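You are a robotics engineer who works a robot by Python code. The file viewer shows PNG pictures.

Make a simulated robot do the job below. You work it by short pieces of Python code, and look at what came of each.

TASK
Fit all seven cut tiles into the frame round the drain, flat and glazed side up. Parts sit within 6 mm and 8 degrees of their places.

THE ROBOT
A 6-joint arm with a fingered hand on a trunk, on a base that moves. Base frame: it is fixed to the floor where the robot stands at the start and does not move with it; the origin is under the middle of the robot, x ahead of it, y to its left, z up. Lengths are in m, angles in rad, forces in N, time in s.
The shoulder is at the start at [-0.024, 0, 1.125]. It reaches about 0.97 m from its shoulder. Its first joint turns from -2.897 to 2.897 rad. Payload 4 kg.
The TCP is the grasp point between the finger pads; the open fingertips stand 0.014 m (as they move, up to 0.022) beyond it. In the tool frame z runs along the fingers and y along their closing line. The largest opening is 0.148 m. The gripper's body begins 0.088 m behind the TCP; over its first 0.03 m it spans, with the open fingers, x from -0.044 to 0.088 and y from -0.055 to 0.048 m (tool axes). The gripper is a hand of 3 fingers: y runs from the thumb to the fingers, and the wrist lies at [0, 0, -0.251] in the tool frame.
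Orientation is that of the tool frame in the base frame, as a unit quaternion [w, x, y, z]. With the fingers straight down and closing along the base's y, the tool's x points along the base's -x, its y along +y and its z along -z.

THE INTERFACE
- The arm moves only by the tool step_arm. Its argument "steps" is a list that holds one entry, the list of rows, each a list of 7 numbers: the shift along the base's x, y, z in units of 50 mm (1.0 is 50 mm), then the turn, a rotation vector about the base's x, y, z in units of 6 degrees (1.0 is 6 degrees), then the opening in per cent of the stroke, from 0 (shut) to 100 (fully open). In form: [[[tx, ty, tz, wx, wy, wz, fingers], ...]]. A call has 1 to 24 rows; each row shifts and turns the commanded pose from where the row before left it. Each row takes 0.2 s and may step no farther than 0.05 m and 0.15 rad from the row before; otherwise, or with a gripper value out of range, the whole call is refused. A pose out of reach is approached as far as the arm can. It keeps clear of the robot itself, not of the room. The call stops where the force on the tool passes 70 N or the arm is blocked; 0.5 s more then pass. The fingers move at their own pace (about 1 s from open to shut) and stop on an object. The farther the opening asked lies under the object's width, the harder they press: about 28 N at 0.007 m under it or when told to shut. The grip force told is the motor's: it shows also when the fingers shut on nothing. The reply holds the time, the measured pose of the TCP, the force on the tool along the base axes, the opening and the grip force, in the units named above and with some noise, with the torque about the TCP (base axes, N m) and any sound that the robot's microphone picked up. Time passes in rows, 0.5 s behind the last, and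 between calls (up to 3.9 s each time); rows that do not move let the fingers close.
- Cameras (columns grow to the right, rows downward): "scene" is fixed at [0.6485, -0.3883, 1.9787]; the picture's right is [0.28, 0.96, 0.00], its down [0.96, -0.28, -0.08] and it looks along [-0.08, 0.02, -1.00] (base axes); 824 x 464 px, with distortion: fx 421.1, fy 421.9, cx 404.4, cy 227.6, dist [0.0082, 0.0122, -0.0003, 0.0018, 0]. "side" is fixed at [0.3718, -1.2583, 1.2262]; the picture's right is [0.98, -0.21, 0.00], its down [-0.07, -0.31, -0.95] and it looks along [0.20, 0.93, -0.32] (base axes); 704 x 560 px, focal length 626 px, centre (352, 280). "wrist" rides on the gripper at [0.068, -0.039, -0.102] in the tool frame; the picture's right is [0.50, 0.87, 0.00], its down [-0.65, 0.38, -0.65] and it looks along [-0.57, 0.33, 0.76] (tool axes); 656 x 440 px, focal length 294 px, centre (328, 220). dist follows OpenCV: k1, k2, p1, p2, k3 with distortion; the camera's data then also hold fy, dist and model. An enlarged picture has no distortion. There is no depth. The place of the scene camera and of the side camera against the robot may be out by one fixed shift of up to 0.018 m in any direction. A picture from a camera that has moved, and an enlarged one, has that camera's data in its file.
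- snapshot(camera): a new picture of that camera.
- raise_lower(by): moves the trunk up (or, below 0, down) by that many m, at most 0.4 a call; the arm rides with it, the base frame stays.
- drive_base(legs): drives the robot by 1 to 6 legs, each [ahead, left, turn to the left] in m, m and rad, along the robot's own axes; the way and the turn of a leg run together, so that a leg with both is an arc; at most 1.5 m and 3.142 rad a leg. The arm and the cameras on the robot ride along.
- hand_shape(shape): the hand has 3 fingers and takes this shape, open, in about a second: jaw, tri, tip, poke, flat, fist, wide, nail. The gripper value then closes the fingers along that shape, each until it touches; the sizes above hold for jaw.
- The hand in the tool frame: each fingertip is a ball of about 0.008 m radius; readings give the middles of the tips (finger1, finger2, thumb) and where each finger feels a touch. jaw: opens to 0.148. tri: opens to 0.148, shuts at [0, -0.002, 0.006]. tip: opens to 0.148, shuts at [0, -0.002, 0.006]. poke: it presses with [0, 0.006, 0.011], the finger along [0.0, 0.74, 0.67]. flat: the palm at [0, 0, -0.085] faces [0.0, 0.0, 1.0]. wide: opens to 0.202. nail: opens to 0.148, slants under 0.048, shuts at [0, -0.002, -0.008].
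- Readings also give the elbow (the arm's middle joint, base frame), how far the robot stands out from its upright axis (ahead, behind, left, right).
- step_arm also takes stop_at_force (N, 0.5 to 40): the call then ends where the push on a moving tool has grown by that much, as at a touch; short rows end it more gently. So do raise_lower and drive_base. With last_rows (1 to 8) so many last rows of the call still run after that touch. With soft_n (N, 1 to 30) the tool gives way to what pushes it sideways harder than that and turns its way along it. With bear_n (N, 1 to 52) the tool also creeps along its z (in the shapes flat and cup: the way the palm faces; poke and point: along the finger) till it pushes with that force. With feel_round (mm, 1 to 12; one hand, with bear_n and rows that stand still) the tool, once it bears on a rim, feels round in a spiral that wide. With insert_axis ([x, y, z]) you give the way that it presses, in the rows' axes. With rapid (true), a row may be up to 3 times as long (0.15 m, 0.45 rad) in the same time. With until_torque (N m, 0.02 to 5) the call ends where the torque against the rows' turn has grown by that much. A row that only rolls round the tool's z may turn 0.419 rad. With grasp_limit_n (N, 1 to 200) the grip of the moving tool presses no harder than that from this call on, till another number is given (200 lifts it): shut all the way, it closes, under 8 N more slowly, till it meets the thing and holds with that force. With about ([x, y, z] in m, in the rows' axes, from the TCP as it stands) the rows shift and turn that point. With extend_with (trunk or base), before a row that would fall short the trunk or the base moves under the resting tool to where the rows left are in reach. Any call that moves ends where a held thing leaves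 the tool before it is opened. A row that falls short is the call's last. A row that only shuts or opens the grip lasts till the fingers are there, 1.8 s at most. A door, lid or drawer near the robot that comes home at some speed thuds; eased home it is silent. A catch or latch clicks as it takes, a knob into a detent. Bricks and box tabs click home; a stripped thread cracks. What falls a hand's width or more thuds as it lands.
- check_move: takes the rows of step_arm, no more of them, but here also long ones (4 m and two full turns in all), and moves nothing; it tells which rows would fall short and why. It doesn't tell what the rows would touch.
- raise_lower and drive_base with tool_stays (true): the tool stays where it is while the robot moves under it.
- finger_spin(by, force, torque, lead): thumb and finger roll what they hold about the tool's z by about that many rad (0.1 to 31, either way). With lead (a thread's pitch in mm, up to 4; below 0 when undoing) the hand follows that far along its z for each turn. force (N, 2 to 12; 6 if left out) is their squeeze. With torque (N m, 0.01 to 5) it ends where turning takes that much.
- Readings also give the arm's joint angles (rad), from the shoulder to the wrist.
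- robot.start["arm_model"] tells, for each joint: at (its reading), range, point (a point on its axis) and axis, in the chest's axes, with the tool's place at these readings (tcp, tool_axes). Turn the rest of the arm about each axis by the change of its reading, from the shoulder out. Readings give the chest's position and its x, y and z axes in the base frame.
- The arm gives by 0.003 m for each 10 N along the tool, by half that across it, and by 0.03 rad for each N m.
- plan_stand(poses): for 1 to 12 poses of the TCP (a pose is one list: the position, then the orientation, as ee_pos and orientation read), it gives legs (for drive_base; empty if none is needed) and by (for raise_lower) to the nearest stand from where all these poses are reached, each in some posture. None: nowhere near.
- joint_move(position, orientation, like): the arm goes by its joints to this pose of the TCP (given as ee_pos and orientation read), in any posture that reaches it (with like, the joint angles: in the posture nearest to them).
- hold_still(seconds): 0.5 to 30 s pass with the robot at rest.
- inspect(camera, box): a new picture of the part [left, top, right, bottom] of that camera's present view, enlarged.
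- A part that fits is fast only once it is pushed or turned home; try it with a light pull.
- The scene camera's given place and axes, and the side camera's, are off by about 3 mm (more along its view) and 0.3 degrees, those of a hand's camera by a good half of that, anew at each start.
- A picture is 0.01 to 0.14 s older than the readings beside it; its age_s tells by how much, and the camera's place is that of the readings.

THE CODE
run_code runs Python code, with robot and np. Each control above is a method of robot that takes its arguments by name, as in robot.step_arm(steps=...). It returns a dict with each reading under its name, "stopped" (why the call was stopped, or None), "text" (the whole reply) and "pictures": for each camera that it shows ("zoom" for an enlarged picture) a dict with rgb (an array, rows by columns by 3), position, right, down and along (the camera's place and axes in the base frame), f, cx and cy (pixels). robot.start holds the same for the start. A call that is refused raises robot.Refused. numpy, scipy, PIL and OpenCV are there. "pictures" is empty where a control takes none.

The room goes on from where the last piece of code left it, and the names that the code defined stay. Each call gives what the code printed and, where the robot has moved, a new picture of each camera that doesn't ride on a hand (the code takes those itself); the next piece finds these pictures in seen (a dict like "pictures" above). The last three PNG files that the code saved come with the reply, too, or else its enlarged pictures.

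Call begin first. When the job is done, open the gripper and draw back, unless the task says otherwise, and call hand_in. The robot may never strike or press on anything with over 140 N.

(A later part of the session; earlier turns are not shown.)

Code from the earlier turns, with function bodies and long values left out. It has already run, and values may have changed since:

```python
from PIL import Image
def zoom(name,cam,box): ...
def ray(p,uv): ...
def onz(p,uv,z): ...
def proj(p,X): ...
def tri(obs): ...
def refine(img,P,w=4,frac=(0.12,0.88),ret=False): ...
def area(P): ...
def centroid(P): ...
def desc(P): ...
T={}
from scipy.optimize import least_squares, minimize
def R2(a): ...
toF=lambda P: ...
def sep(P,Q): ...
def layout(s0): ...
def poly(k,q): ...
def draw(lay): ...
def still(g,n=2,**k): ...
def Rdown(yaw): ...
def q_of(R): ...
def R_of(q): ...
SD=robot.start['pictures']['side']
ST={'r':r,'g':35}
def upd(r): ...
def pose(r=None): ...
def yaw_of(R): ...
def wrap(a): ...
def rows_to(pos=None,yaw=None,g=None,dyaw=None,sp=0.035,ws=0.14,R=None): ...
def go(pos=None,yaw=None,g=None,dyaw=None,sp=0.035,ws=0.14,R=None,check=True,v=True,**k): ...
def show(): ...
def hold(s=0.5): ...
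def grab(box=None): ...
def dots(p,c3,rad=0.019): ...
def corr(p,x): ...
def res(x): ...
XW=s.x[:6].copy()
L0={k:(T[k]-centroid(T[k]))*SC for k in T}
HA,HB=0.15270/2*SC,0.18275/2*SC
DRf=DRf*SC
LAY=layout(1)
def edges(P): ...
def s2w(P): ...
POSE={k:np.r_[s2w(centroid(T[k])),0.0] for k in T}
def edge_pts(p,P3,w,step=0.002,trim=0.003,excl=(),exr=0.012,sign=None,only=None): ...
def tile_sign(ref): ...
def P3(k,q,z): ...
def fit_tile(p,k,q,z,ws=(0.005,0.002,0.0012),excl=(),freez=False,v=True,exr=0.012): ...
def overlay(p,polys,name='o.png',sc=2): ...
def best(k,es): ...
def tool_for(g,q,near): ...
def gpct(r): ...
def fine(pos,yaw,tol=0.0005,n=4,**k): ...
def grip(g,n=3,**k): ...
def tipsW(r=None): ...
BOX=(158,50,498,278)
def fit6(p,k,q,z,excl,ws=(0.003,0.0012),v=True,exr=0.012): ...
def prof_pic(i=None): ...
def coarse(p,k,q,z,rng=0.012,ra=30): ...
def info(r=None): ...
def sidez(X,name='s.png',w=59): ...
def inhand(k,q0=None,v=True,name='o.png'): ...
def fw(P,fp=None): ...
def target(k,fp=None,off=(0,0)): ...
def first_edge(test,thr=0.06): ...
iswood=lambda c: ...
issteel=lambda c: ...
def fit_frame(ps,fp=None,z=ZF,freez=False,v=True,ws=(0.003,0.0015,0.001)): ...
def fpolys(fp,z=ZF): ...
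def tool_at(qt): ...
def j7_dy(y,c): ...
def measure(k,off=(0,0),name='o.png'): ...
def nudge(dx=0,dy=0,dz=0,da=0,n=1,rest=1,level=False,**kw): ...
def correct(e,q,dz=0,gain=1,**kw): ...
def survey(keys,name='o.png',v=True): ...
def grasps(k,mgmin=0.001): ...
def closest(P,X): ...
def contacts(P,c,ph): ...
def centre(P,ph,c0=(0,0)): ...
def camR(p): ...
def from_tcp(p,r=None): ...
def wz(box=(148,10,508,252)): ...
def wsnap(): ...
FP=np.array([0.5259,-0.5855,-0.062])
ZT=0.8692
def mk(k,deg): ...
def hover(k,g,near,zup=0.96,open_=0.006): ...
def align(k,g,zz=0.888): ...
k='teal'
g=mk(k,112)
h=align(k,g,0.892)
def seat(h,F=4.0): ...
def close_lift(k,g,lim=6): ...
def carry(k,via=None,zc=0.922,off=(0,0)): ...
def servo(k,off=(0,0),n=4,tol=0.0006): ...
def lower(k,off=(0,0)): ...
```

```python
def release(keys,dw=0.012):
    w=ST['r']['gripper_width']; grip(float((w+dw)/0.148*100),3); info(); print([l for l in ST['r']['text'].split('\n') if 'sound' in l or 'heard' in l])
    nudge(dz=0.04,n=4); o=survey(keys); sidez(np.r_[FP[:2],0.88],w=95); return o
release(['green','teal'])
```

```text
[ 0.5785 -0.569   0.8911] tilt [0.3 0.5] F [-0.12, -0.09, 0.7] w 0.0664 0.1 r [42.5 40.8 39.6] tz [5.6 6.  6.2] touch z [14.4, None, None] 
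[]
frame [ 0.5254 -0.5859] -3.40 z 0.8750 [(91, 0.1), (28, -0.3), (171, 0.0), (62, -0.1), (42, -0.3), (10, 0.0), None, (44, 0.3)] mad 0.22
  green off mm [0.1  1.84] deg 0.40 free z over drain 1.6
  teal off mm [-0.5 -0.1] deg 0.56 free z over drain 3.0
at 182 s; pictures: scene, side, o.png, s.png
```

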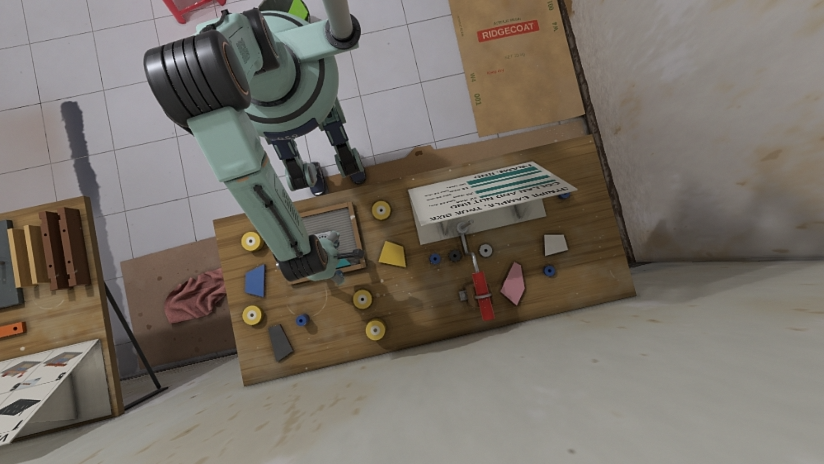

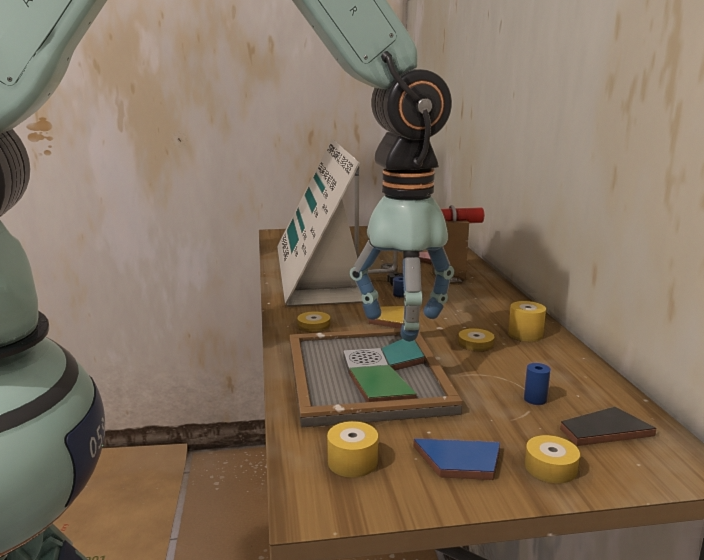

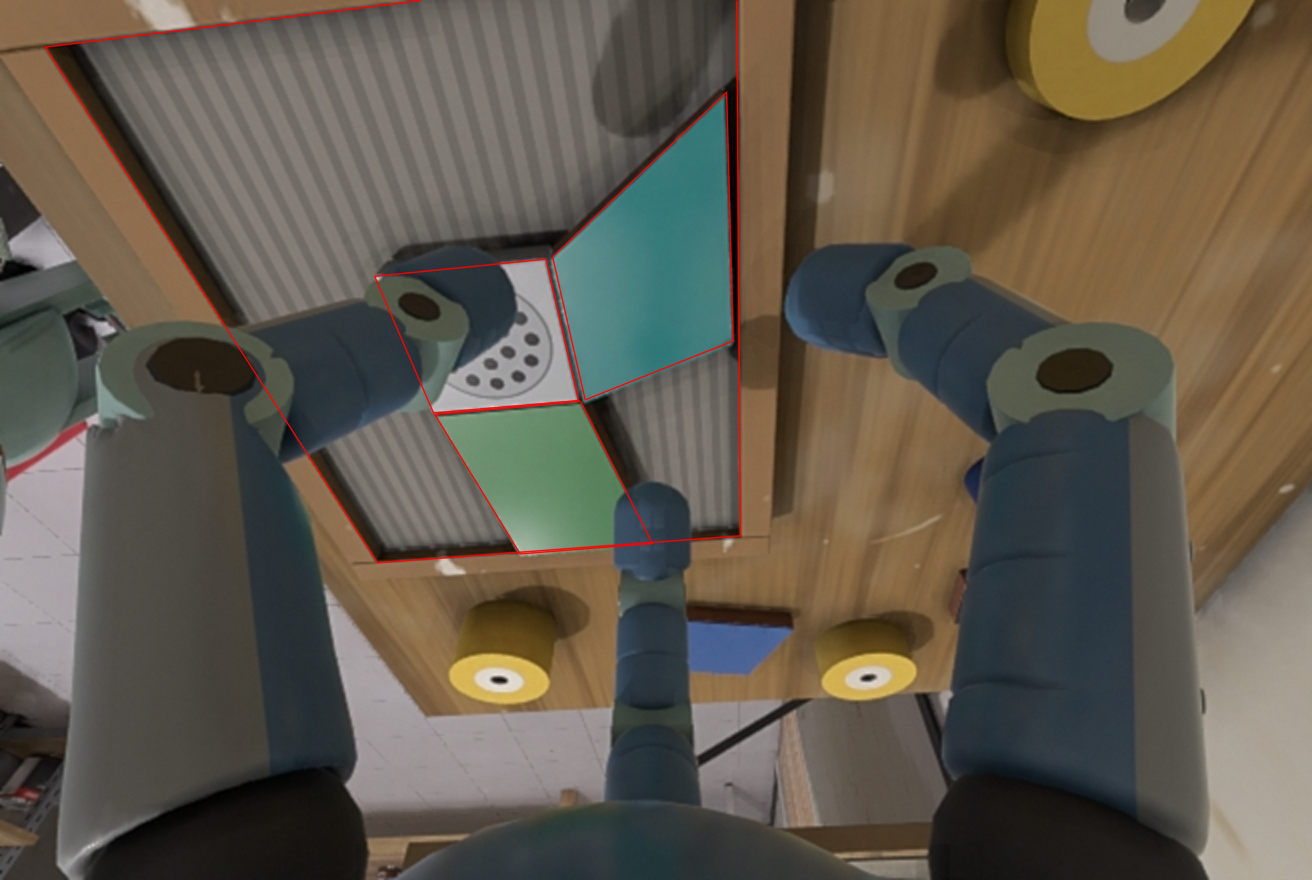

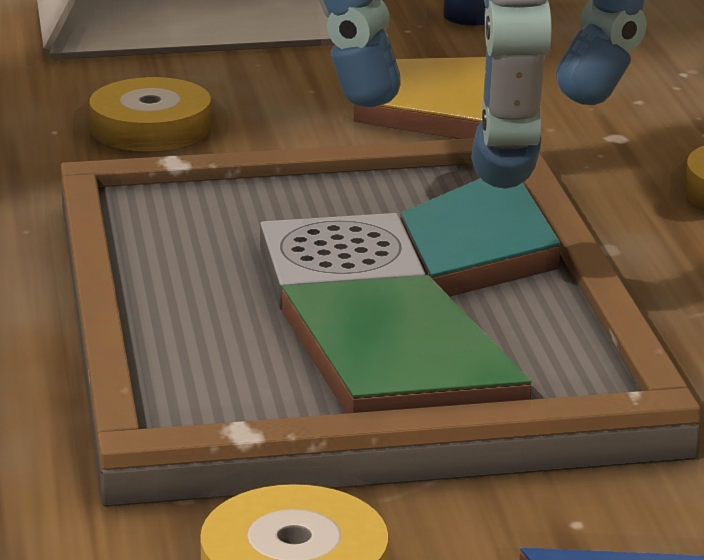

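```python
a=zoom('wl','scene',[110,330,300,420]); b=zoom('wr','scene',[560,220,750,320])
```

```text
wl (460, 824, 3) 1837.4 1279.4 -410.4
wr (460, 824, 3) 1870.0 -688.4 42.5
at 182 s; pictures: 285_zoom.png, 286_zoom.png
```

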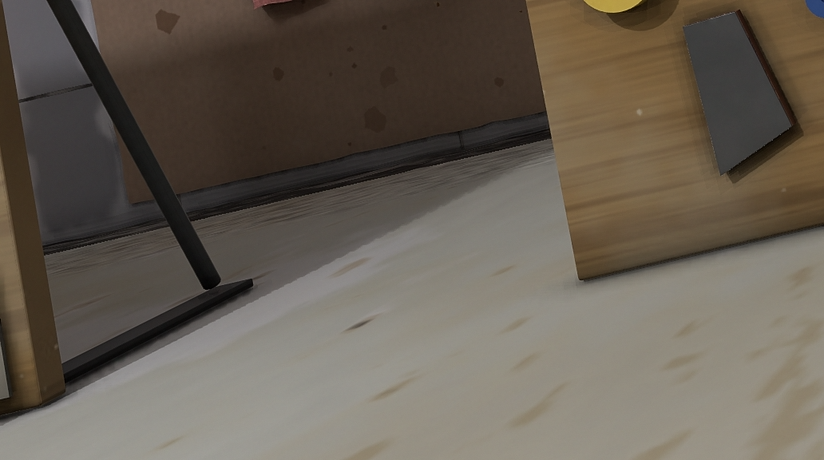

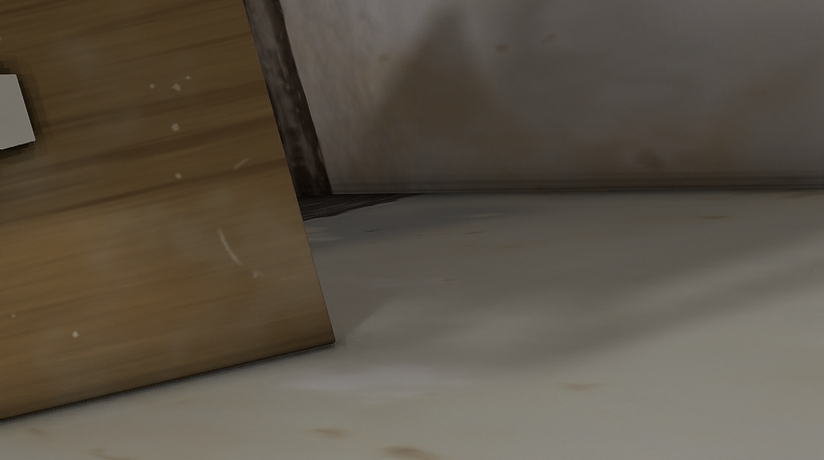

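```python
e1=s2w(onz(a,(580,280),0.8655)[:2]); e2=s2w(onz(b,(335,343),0.8655)[:2]); print(e1,e2)
print('floor line',onz(a,(60,243),0.006),onz(a,(545,131),0.006),'skirting top',onz(a,(60,251),0.1),onz(a,(545,139),0.1))
tw_=(e2-e1)/np.linalg.norm(e2-e1); nw=np.array([tw_[1],-tw_[0]])
for nm,uv in (('a',(60,243)),('b',(545,131))): print('wall behind edge',(s2w(onz(a,uv,0.006)[:2])-e1)@nw)
k='dark'
for deg in (-24,-18,-12,-6,0,6,12,18,24,30,36):
    g=mk(k,deg); c=POSE[k][:2]+g['c']; U=[np.array([np.cos(np.radians(deg+120*i)),np.sin(np.radians(deg+120*i))]) for i in range(3)]
    print('    centre to edge %.1f'%((e1-c)@nw*1000),'knuckle to edge %.1f'%(min((e1-c-u*(g['r']+0.005+0.034-0.009))@nw-0.009 for u in U)*1000))
```

```text
[ 0.8255 -0.8752] [0.8913 0.169 ]
floor line [ 0.7851 -1.7577  0.006 ] [ 0.8172 -1.2425  0.006 ] skirting top [ 0.7861 -1.6942  0.1   ] [ 0.8167 -1.2038  0.1   ]
wall behind edge 0.008148456690294365
wall behind edge 0.007753666244439002
dark -24 [18.9734 -5.3064] [(36.1, 17, 0.0), (36.1, 6, 13.8), (36.1, 54, 31.6)]
    centre to edge 70.1 knuckle to edge -0.8
dark -18 [18.3113 -3.5328] [(34.0, 36, 2.5), (34.0, 0, 18.1), (34.0, 48, 35.1)]
    centre to edge 70.9 knuckle to edge -0.1
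dark -12 [16.9753 -1.9798] [(32.4, 30, 8.4), (32.4, -6, 22.8), (32.4, 42, 37.5)]
    centre to edge 72.3 knuckle to edge 1.6
dark -6 [15.7348 -0.5379] [(31.4, 24, 13.9), (31.4, -12, 27.2), (31.4, 36, 39.8)]
    centre to edge 73.7 knuckle to edge 3.4
dark 0 [14.5551  0.8334] [(30.7, 18, 19.1), (30.7, -18, 31.3), (30.7, 30, 41.9)]
    centre to edge 74.9 knuckle to edge 5.3
dark 6 [13.4073  2.1676] [(30.4, 12, 24.2), (30.4, -24, 35.3), (30.4, 24, 44.1)]
    centre to edge 76.2 knuckle to edge 7.6
dark 12 [12.2657  3.4947] [(30.5, 6, 21.1), (30.5, -30, 36.5), (30.5, 18, 44.0)]
    centre to edge 77.4 knuckle to edge 10.1
dark 18 [11.1045  4.8444] [(31.0, 0, 16.0), (31.0, -36, 32.4), (31.0, 12, 41.9)]
    centre to edge 78.6 knuckle to edge 12.9
dark 24 [9.897 6.248] [(31.9, -6, 10.6), (31.9, -42, 28.1), (31.9, 6, 39.7)]
    centre to edge 79.9 knuckle to edge 16.1
dark 30 [8.6116 7.7422] [(33.2, -12, 4.9), (33.2, -48, 23.6), (33.2, 0, 37.3)]
    centre to edge 81.3 knuckle to edge 19.7
dark 36 [7.1214 9.362 ] [(35.0, -9, 0.0), (35.0, -54, 18.6), (35.0, -6, 34.9)]
    centre to edge 82.9 knuckle to edge 23.8
at 182 s; pictures: none, as the robot has not moved
```

```python
k='dark'; g=mk(k,6)
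go([0.60,-0.6,0.96],yaw=np.radians(-24),g=float(gpct(g['r']+0.005)),v=False)
hover(k,g,-24,open_=0.005); h=align(k,g,0.892); sidez(pose()[0]-[0,0,-0.01],w=90); info()
```

```text
dark 6 [13.4073  2.1676] [(30.4, 12, 24.2), (30.4, -24, 35.3), (30.4, 24, 44.1)]
[ 0.7562 -0.7538  0.9255] yaw -23.65 tilt [-0.18 -0.31] F [-0.7, 0.0, -0.6] w 0.0538 0.1 J [ 0.26  0.88  0.    1.01  0.03  1.12 -1.43]
dark fit [ 0.7418 -0.754 ] 0.17 deg z 0.8697 edges [(23, -0.02), (35, 0.08), (13, -0.29), (43, 0.08)] mad 0.08
  align [1.3 1.7] -0.27 top below tcp 21.7 tilt [0.16 0.2 ]
  align [-0.4  0.1] 0.19 top below tcp 20.8 tilt [0.05 0.22]
Traceback (most recent call last):
  File "code37", line 3, in <module>
    hover(k,g,-24,open_=0.005); h=align(k,g,0.892); sidez(pose()[0]-[0,0,-0.01],w=90); info()
                                                    ~~~~~^^^^^^^^^^^^^^^^^^^^^^^^^^^^
  File "code23", line 2, in sidez
    pp=proj(SD,np.array(X)+[0.009,0.002,0.0]); z=robot.inspect(camera='side',box=[pp[0]-w,pp[1]-w*0.795,pp[0]+w,pp[1]+w*0.795])['pictures']['zoom']; Image.fromarray(z['rgb']).save(name); return z
                                                 ~~~~~~~~~~~~~^^^^^^^^^^^^^^^^^^^^^^^^^^^^^^^^^^^^^^^^^^^^^^^^^^^^^^^^^^^^^^^^^
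Refused: 709.5072414892691 is not a number from 0 to 704
at 191 s; pictures: scene, side, o.png
```

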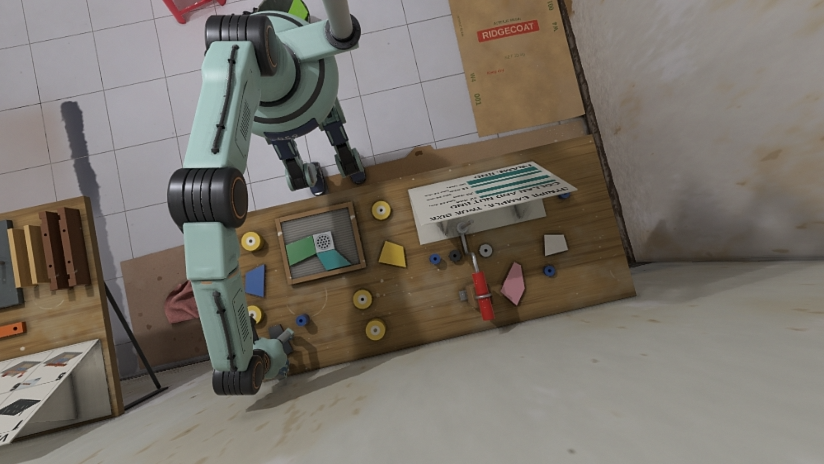

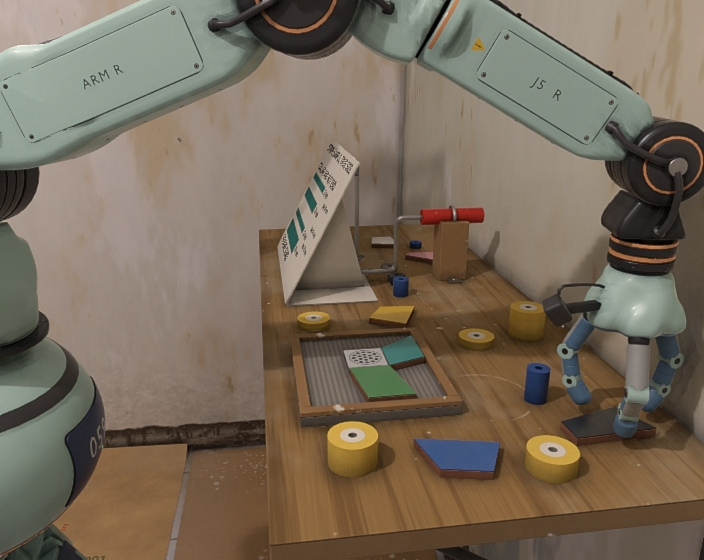

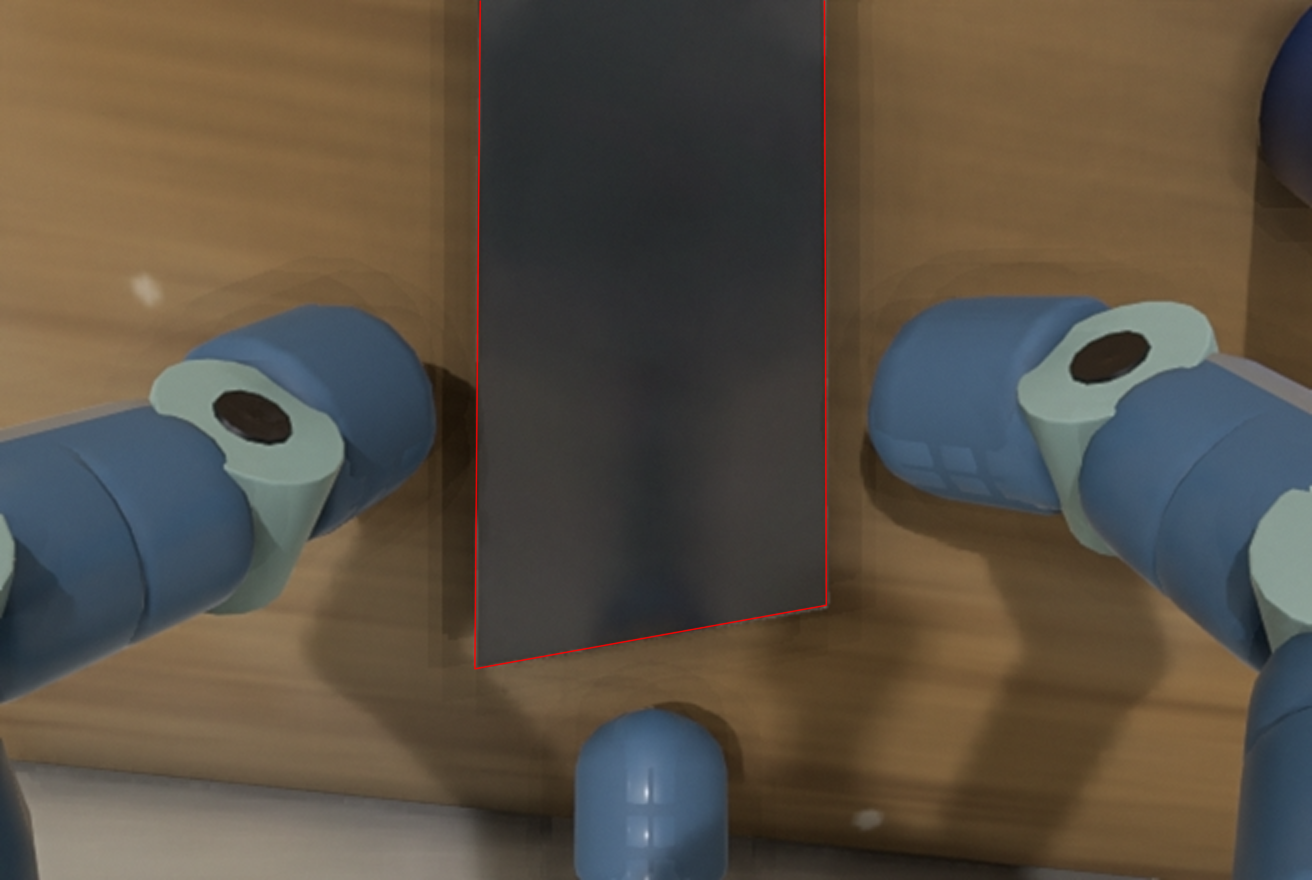

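```python
def sidez(X,name='s.png',w=59):
    pp=proj(SD,np.array(X)+[0.009,0.002,0.0]); u=np.clip(pp[0],w+1,703-w);v=np.clip(pp[1],w,559-w)
    z=robot.inspect(camera='side',box=[u-w,v-w*0.795,u+w,v+w*0.795])['pictures']['zoom']; Image.fromarray(z['rgb']).save(name); return z
BOX=(123,0,533,275)
seat(0.021); close_lift(k,g); sidez(pose()[0]-[0,0,0.005],w=80)
```

```text
[ 0.7558 -0.7523  0.874 ] tilt [0.  0.2] F [-0.2, -0.16, 0.39] w 0.0542 0.0 r [36.2 35.7 35.2] tz [6.2 6.1 6.2] touch z [] 
[ 0.7557 -0.7524  0.8737] tilt [-0.1  0.1] F [-0.38, -0.07, 2.22] w 0.0544 0.1 r [35.2 35.7 35.2] tz [6.3 6.1 6.2] touch z [15.0, None, 14.6] 
[ 0.7556 -0.7523  0.8736] tilt [0.  0.2] F [-0.1, -0.1, 6.5] w 0.055 0.1 r [35.2 35.7 35.4] tz [6.3 6.1 6.1] touch z [14.9, 15.7, 15.0] 
[ 0.7558 -0.7524  0.8749] tilt [-0.1  0. ] F [-0.59, -0.64, 5.67] w 0.0477 6.3 r [30.4 29.7 31.6] tz [5.  4.3 5. ] touch z [7.0, 4.3, 10.1] 
dark flat fit [ 0.7408 -0.7552] -0.07 z 0.8703 | 6dof [ 0.7411 -0.7552  0.8708] yaw,tilt [-0.08  0.05  1.25] mad 0.08 [25 50 26 65]
  in hand [-12.51  -8.67] 23.94 top below tcp 4.60
[ 0.7562 -0.7526  0.8847] tilt [0.1 0.4] F [-0.36, -0.33, -0.35] w 0.0471 6.1 r [30.4 29.7 31.4] tz [5.  4.3 6.1] touch z [5.1, 4.5, 5.6] 
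dark flat fit [ 0.7415 -0.7553] -0.34 z 0.8800 | 6dof [ 0.7416 -0.7553  0.8801] yaw,tilt [-0.34 -0.07  0.06] mad 0.06 [24 50 26 65]
  in hand [-12.28  -8.46] 23.79 top below tcp 4.68
at 199 s; pictures: scene, side, o.png, s.png
```

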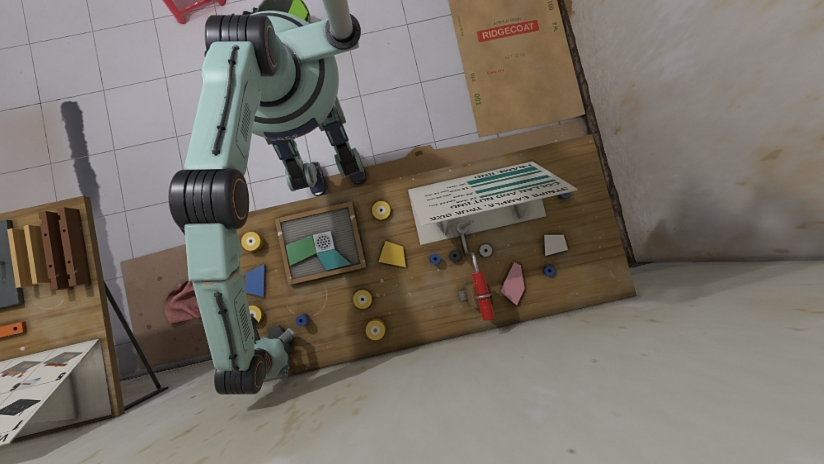

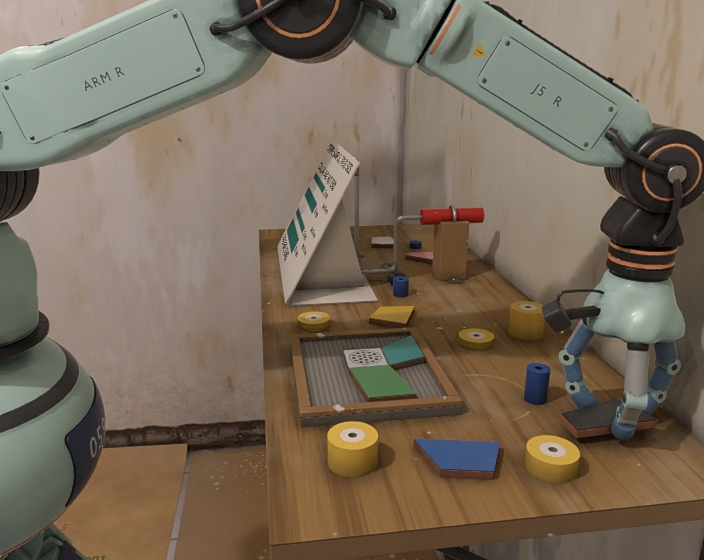

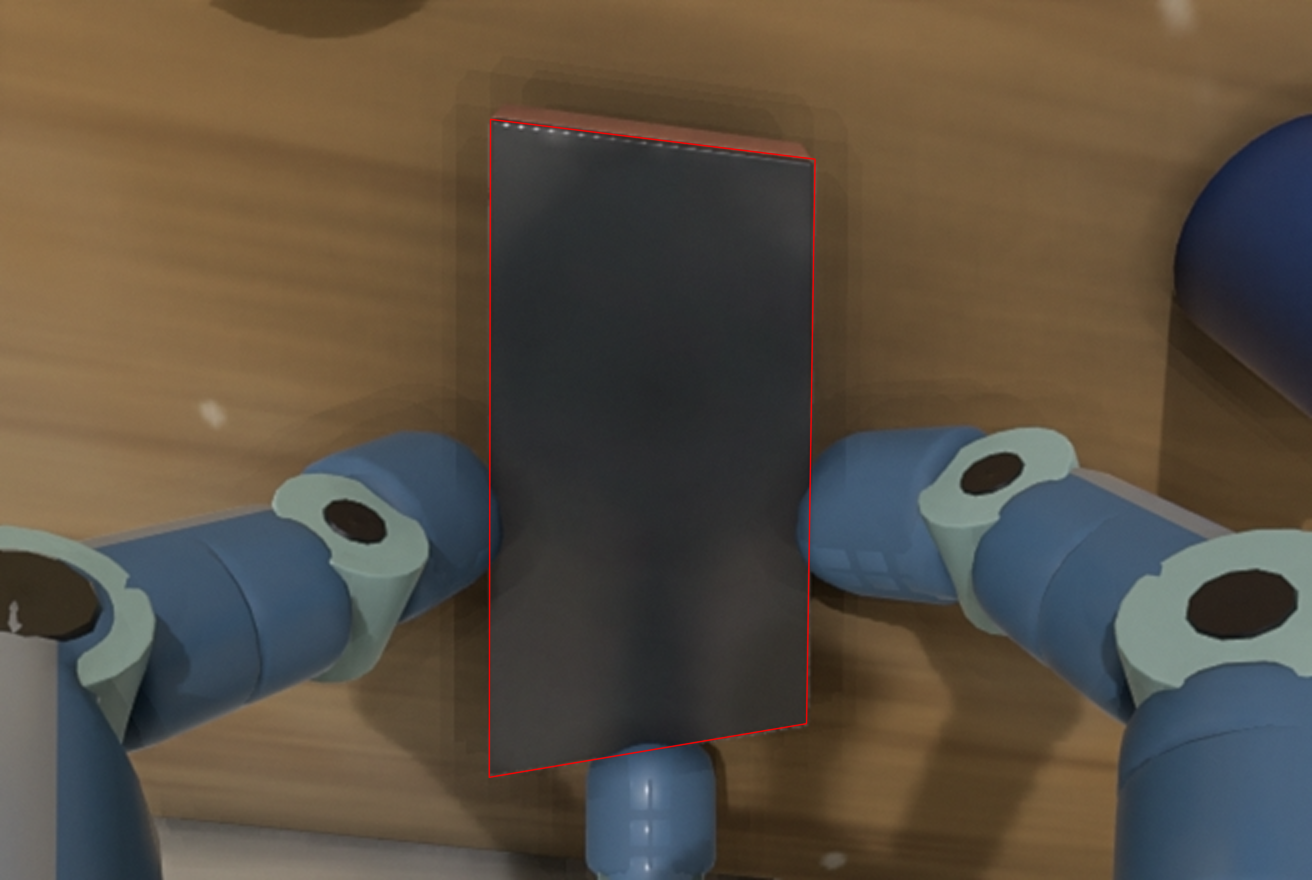

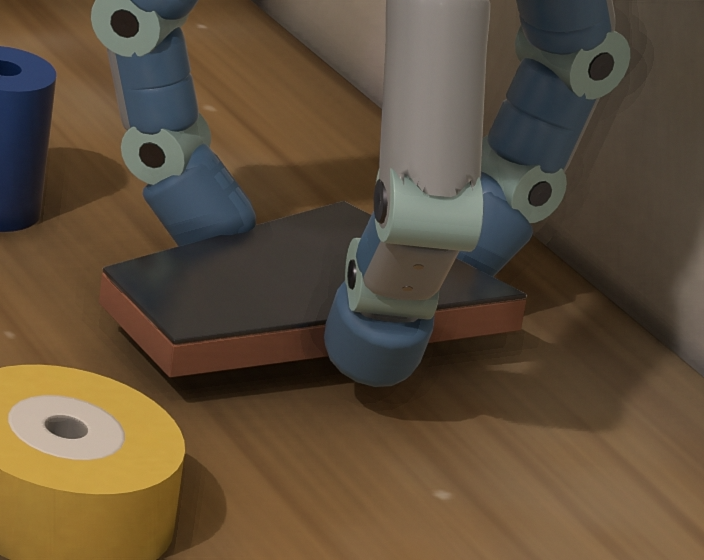

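```python
OFF={'green':np.array([0.0003,0.0015,np.radians(0.45)]),'teal':np.array([-0.0005,-0.0001,np.radians(0.5)])}
def gaps(k,q):
    P=poly(k,q); out={'fa':HA-np.abs(P[:,0]).max(),'fb':HB-np.abs(P[:,1]).max(),'drain':sep(P,DRf)}
    for j in T:
        if j!=k: out[j]=sep(P,poly(j,LAY[j]+OFF.get(j,0)))+(0 if j in OFF else 0.0005)
    return out
def aim(k):
    f=lambda x: np.log(sum(np.exp(-v/0.0003) for v in gaps(k,LAY[k]+[x[0]/1000,x[1]/1000,0]).values()))
    s=minimize(f,[0,0],method='Nelder-Mead',options=dict(initial_simplex=[[0,0],[1,0],[0,1]])); o=s.x/1000
    print('aim',s.x.round(2),{a:round(b*1000,1) for a,b in gaps(k,LAY[k]+[o[0],o[1],0]).items() if b<0.006}); return o
off=aim(k)
carry(k,via=(0.64,-0.70),zc=0.93,off=off); servo(k,off); e,q,z,fp,zf=lower(k,off)
```

```text
aim [0.14 0.17] {'fa': np.float64(1.4), 'fb': np.float64(2.2), 'drain': np.float64(3.3), 'teal': np.float64(1.8), 'green': np.float64(1.4)}
to [ 0.5764 -0.6196] turn 86.8
[ 0.5775 -0.622   0.9034] tilt [0. 0.] F [0.41, 0.08, -0.76] w 0.0468 5.8 r [30.5 30.  31.4] tz [4.9 5.6 6.1] touch z [4.7, 4.7, 6.3] 
  in hand [-12.3  -9.2] 23.92 top below tcp 4.69
frame [ 0.5259 -0.5858] -3.43 z 0.8782 [(31, -0.3), (1, 0.3), (44, 0.1), (112, 0.0), (42, 0.1), (32, 0.2), (42, -0.1), (43, 0.2)] mad 0.11
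  to go mm [-1.58  2.59] deg 0.28 tile bottom over bed 16.5
  in hand [-12.3   -9.19] 23.91 top below tcp 4.72
frame [ 0.525  -0.5853] -3.43 z 0.8767 [(31, -0.4), (4, 0.3), (43, 0.1), (111, 0.0), (42, 0.2), (39, 0.2), (42, -0.1), (42, 0.2)] mad 0.11
  to go mm [-0.65  0.49] deg -0.22 tile bottom over bed 16.0
  in hand [-12.31  -9.23] 23.98 top below tcp 4.65
frame [ 0.5268 -0.5839] -3.48 z 0.8781 [(31, -0.4), (1, 0.6), (58, 0.4), (112, 0.0), (39, 0.0), (40, 0.1), (42, -0.1), (44, 0.2)] mad 0.13
  to go mm [0.52 0.11] deg 0.17 tile bottom over bed 15.8
[ 0.5755 -0.6186  0.8967] tilt [-0.2  0. ] F [0.4, -0.9, 0.0] w 0.0471 5.7 r [30.5 30.  31.4] tz [4.9 5.6 6.1] touch z [5.0, 6.3, 5.6] stopped in row 6: the force on the tool changed by as much as was asked; the commanded pose now lies on the row's line, as far along as the tool got
  in hand [-12.27  -9.26] 23.73 top below tcp 4.71
frame [ 0.5259 -0.5849] -3.44 z 0.8780 [(30, -0.7), (3, -0.5), (66, 0.2), (107, 0.0), (42, 0.1), (18, 0.2), (41, -0.1), (44, 0.1)] mad 0.10
  to go mm [0.38 0.11] deg 0.46 tile bottom over bed 10.0
at 210 s; pictures: scene, side, o.png, s.png
```

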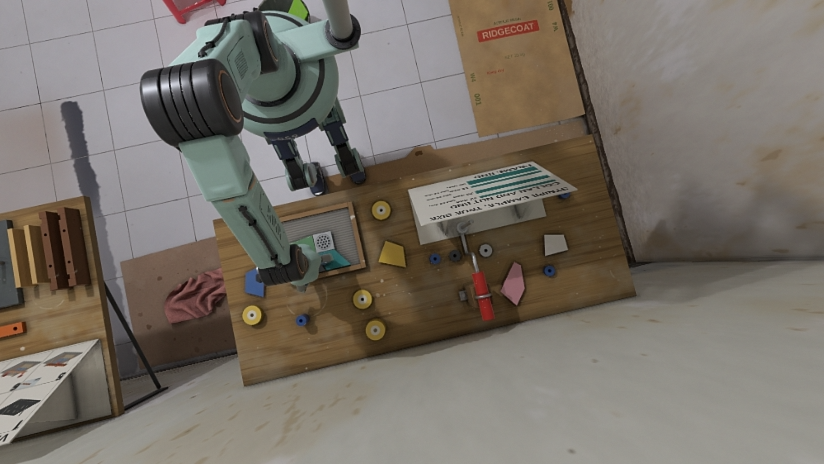

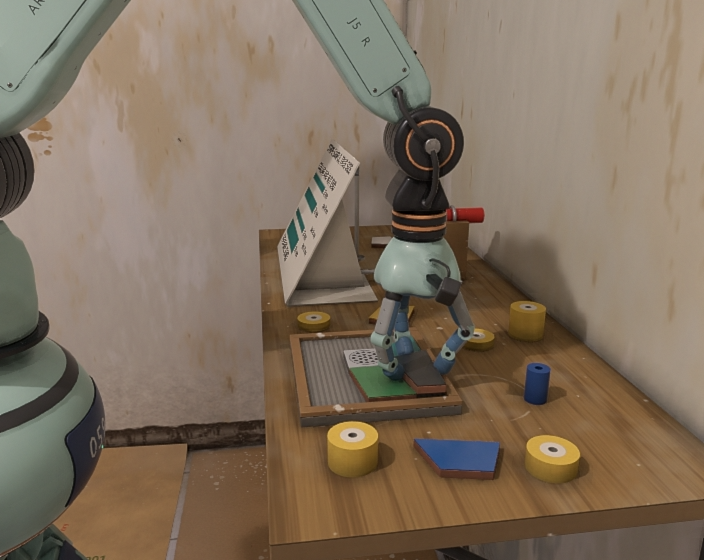

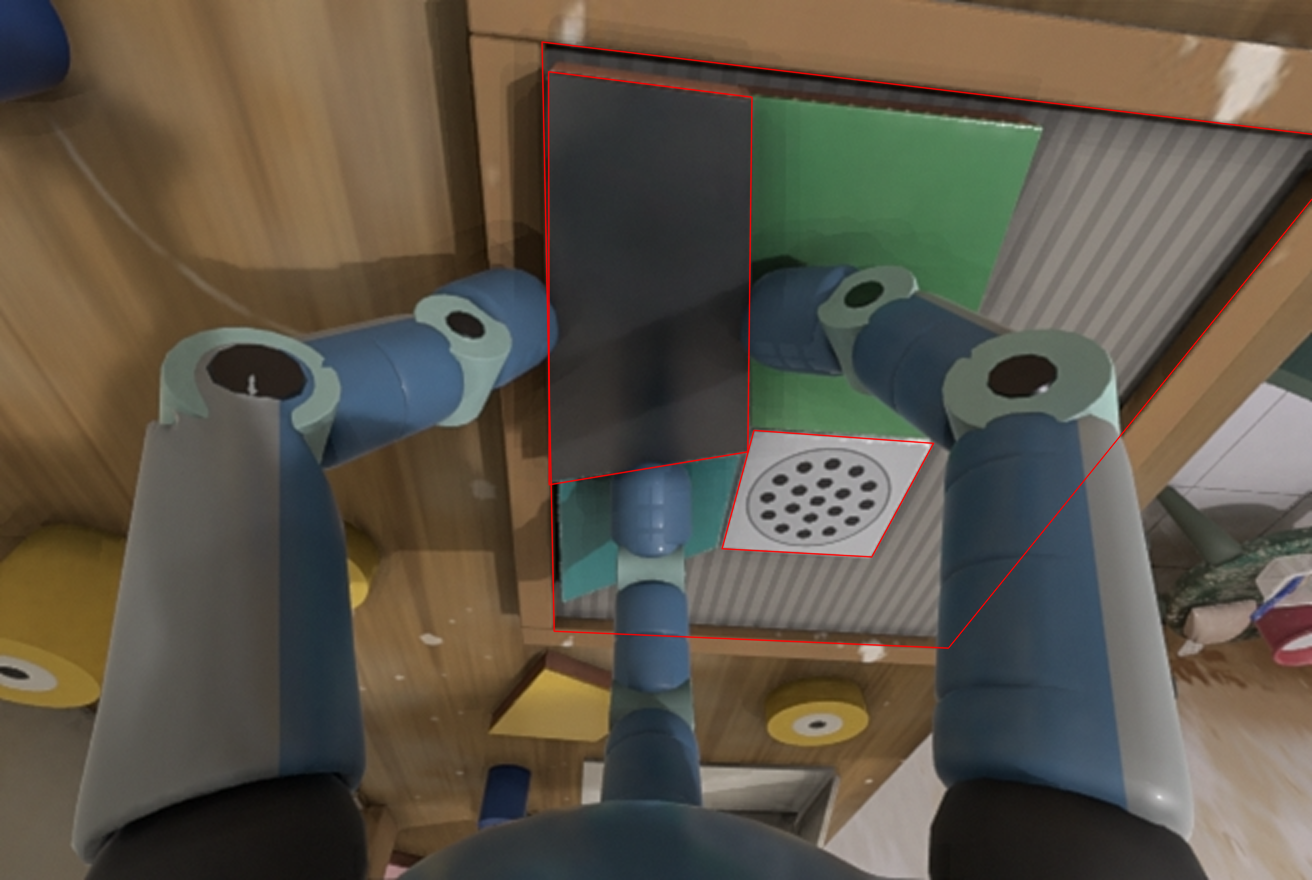

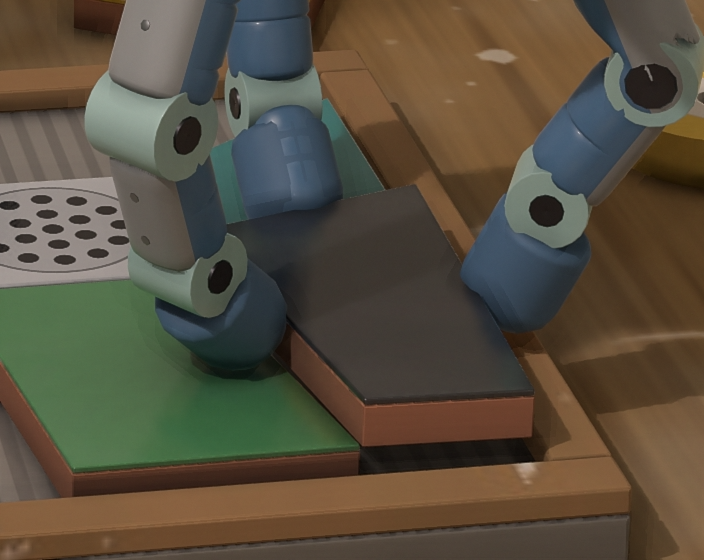

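```python
correct(e,q,dz=0.0005,gain=0.8,rest=2); info(); e,q,z,fp,zf=measure(k,off)
if np.abs(e[:2]).max()<0.0007 and abs(e[2])<0.008: o=release(['green','teal','dark'],dw=0.010)
```

```text
[ 0.576  -0.6198  0.8965] tilt [-0.1  0.1] F [-0.67, 0.14, 0.58] w 0.0471 6.0 r [30.5 30.  31.4] tz [4.9 5.6 6.1] touch z [4.9, 8.0, 6.1] 
  in hand [-12.14  -9.19] 23.39 top below tcp 4.87
frame [ 0.5255 -0.5858] -3.44 z 0.8775 [(29, -0.4), None, (63, 0.1), (107, 0.0), (42, 0.1), (19, 0.2), (40, -0.1), (44, 0.1)] mad 0.10
  to go mm [-0.72  0.26] deg 0.29 tile bottom over bed 10.2
at 211 s; pictures: scene, side, o.png
```

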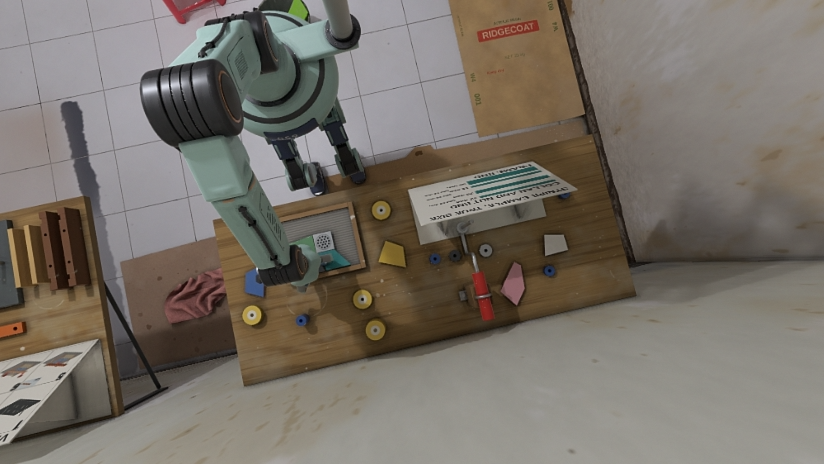

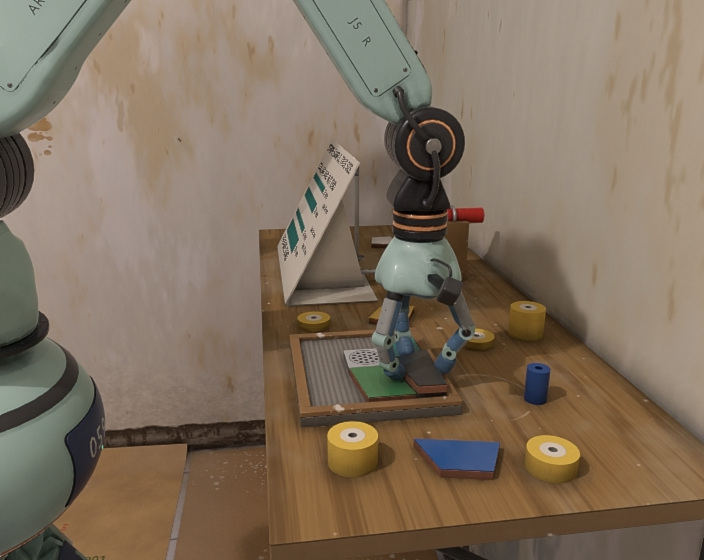

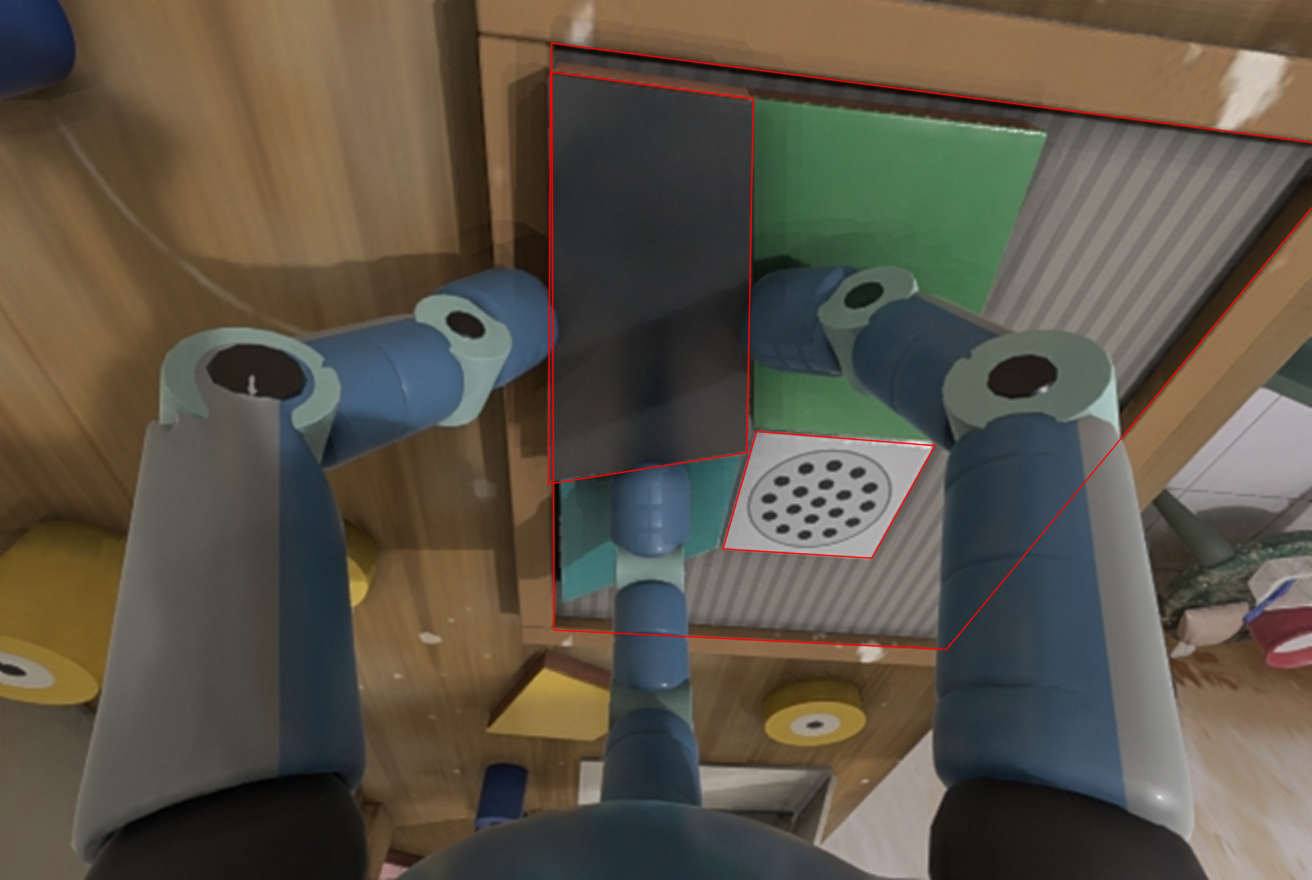

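```python
for i in range(3):
    correct(e,q,dz=0.0003,gain=0.7,rest=2); info(); e,q,z,fp,zf=measure(k,off)
    if np.abs(e[:2]).max()<0.0005 and abs(e[2])<0.008: 
        o=release(['green','teal','dark'],dw=0.010); break
```

```text
[ 0.5756 -0.6175  0.8974] tilt [-0.1  0.1] F [-0.38, 0.02, -0.87] w 0.0468 6.0 r [30.5 29.4 31.4] tz [4.9 6.7 6.1] touch z [5.4, 4.8, 6.0] 
  in hand [-12.08  -9.07] 23.16 top below tcp 5.04
frame [ 0.5257 -0.5847] -3.44 z 0.8776 [(30, -0.3), None, (68, 0.1), (107, 0.0), (42, 0.1), (18, 0.2), (41, -0.1), (44, 0.1)] mad 0.10
  to go mm [ 0.05 -1.07] deg 0.52 tile bottom over bed 10.8
[ 0.5748 -0.6191  0.8988] tilt [-0.1  0.1] F [0.15, 0.09, -0.88] w 0.0469 5.6 r [30.5 29.1 31.4] tz [4.9 5.4 6.1] touch z [4.8, 5.2, 5.6] 
  in hand [-12.2   -9.13] 23.80 top below tcp 5.01
frame [ 0.5252 -0.5853] -3.52 z 0.8782 [(30, -0.4), (1, 0.8), (68, 0.2), (108, 0.0), (42, 0.1), (18, 0.2), (41, -0.1), (43, 0.1)] mad 0.12
  to go mm [ 0.17 -0.03] deg -0.61 tile bottom over bed 11.6
[ 0.5757 -0.62    0.8984] tilt [-0.2  0. ] F [0.33, -0.09, -1.15] w 0.0469 6.1 r [30.5 29.1 31.4] tz [4.9 5.4 6.1] touch z [5.0, 4.9, 6.1] 
  in hand [-12.38  -9.18] 24.06 top below tcp 4.91
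frame [ 0.5248 -0.586 ] -3.39 z 0.8771 [(31, -0.8), (2, -0.2), (66, 0.2), (108, -0.0), (42, 0.2), (19, 0.2), (42, -0.1), (43, 0.1)] mad 0.10
  to go mm [-0.89  0.45] deg -0.33 tile bottom over bed 12.4
at 213 s; pictures: scene, side, o.png
```

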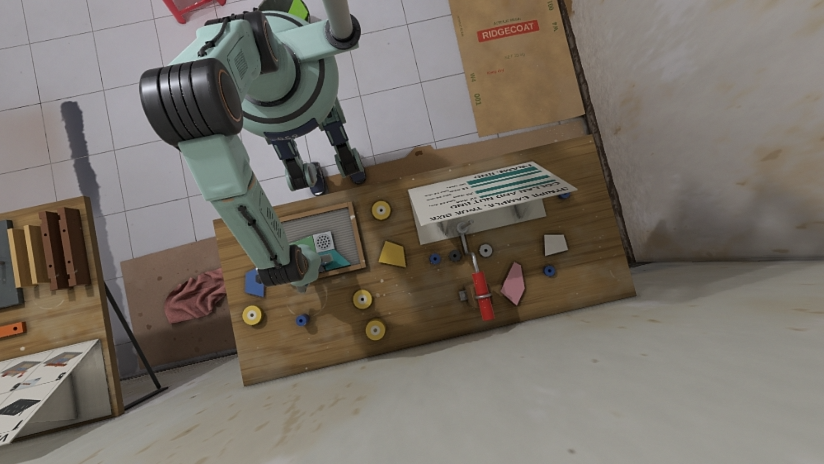

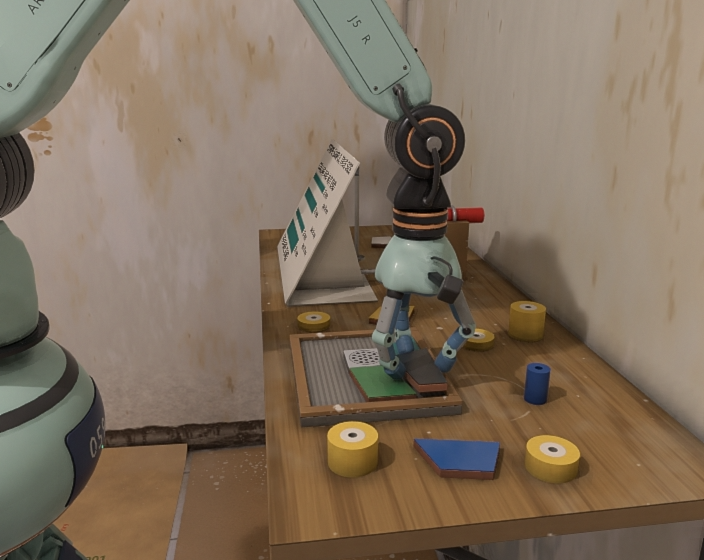

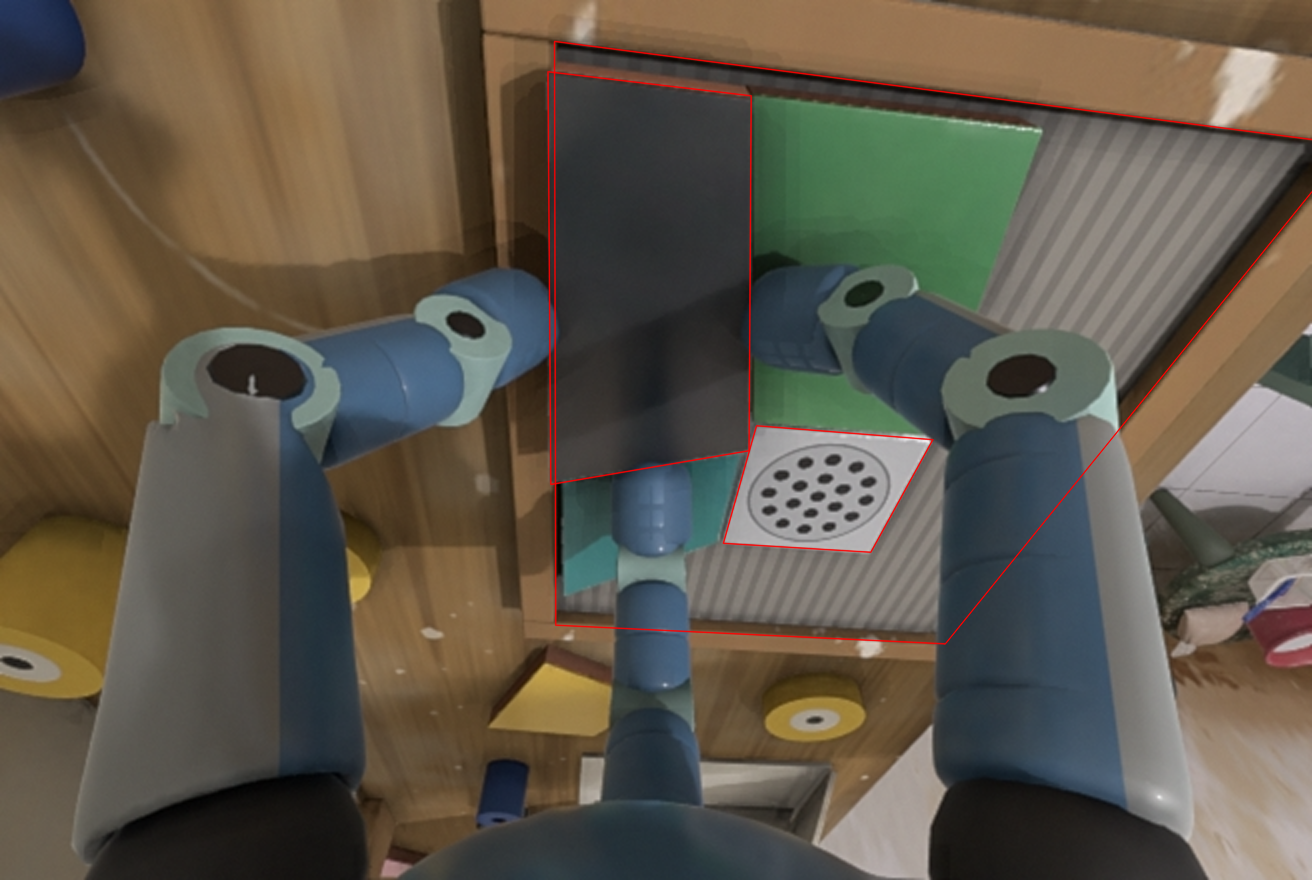

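```python
def settle(k,off,hgt,n=10,frac=0.6):
    bestgap=min(gaps(k,LAY[k]+[off[0],off[1],0]).values())
    for i in range(n):
        q,z,p=inhand(k,name=None,v=False); pw=corr(wsnap()[0],XW); fp,zf=fit_frame([pw,p],freez=True,v=False)
        qt=target(k,fp,off); e=np.r_[qt[:2]-q[:2],wrap(qt[2]-q[2])]; hh=z-0.004-zf
        ql=np.r_[R2(-fp[2])@(q[:2]-fp[:2]),q[2]-fp[2]]; gp=gaps(k,ql); m=min(gp.values())
        print('  e',(e[:2]*1000).round(2),'%.2f deg  h %.1f  min gap %.2f of %.2f'%(np.degrees(e[2]),hh*1000,m*1000,bestgap*1000),min(gp,key=gp.get),ST['r'].get('mean force'))
        if m>frac*bestgap and hh<hgt+0.0009: overlay(pw,[P3(k,q,z)]+fpolys(fp,zf)); return True
        correct(e,q,dz=(hgt-hh)*0.7,gain=0.55,rest=2)
        if ST['r']['stopped']: print(ST['r']['stopped']); return False
    return False
if settle(k,off,0.0104): o=release(['green','teal','dark'],dw=0.010)
```

```text
in hand [-12.38  -9.16] 24.07 top below tcp 4.94
  e [-0.89  0.46] -0.34 deg  h 12.4  min gap 0.76 of 1.40 fa [0.33, -0.09, -1.15]
  in hand [-12.38  -9.41] 23.84 top below tcp 4.52
  e [-0.05  0.27] -0.14 deg  h 10.6  min gap 1.44 of 1.40 fa [0.11, 0.1, -0.15]
[ 0.5749 -0.6182  0.8966] tilt [-0.2  0. ] F [0.05, -0.07, 0.01] w 0.0566 0.0 r [35.  35.9 36.1] tz [5.3 4.9 6.1] touch z [] 
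[]
frame [ 0.5242 -0.5846] -3.33 z 0.8766 [(86, -0.3), (51, 0.6), (166, -0.0), (126, 0.0), (42, 0.0), (42, 0.1), (42, -0.2), (24, 0.1)] mad 0.20
  green off mm [0.84 1.29] deg 0.08 free z over drain 0.5
  teal off mm [-0.11 -1.04] deg 0.45 free z over drain 2.0
  dark off mm [0.26 0.98] deg -0.28 free z over drain 3.4
at 216 s; pictures: scene, side, o.png, s.png
```

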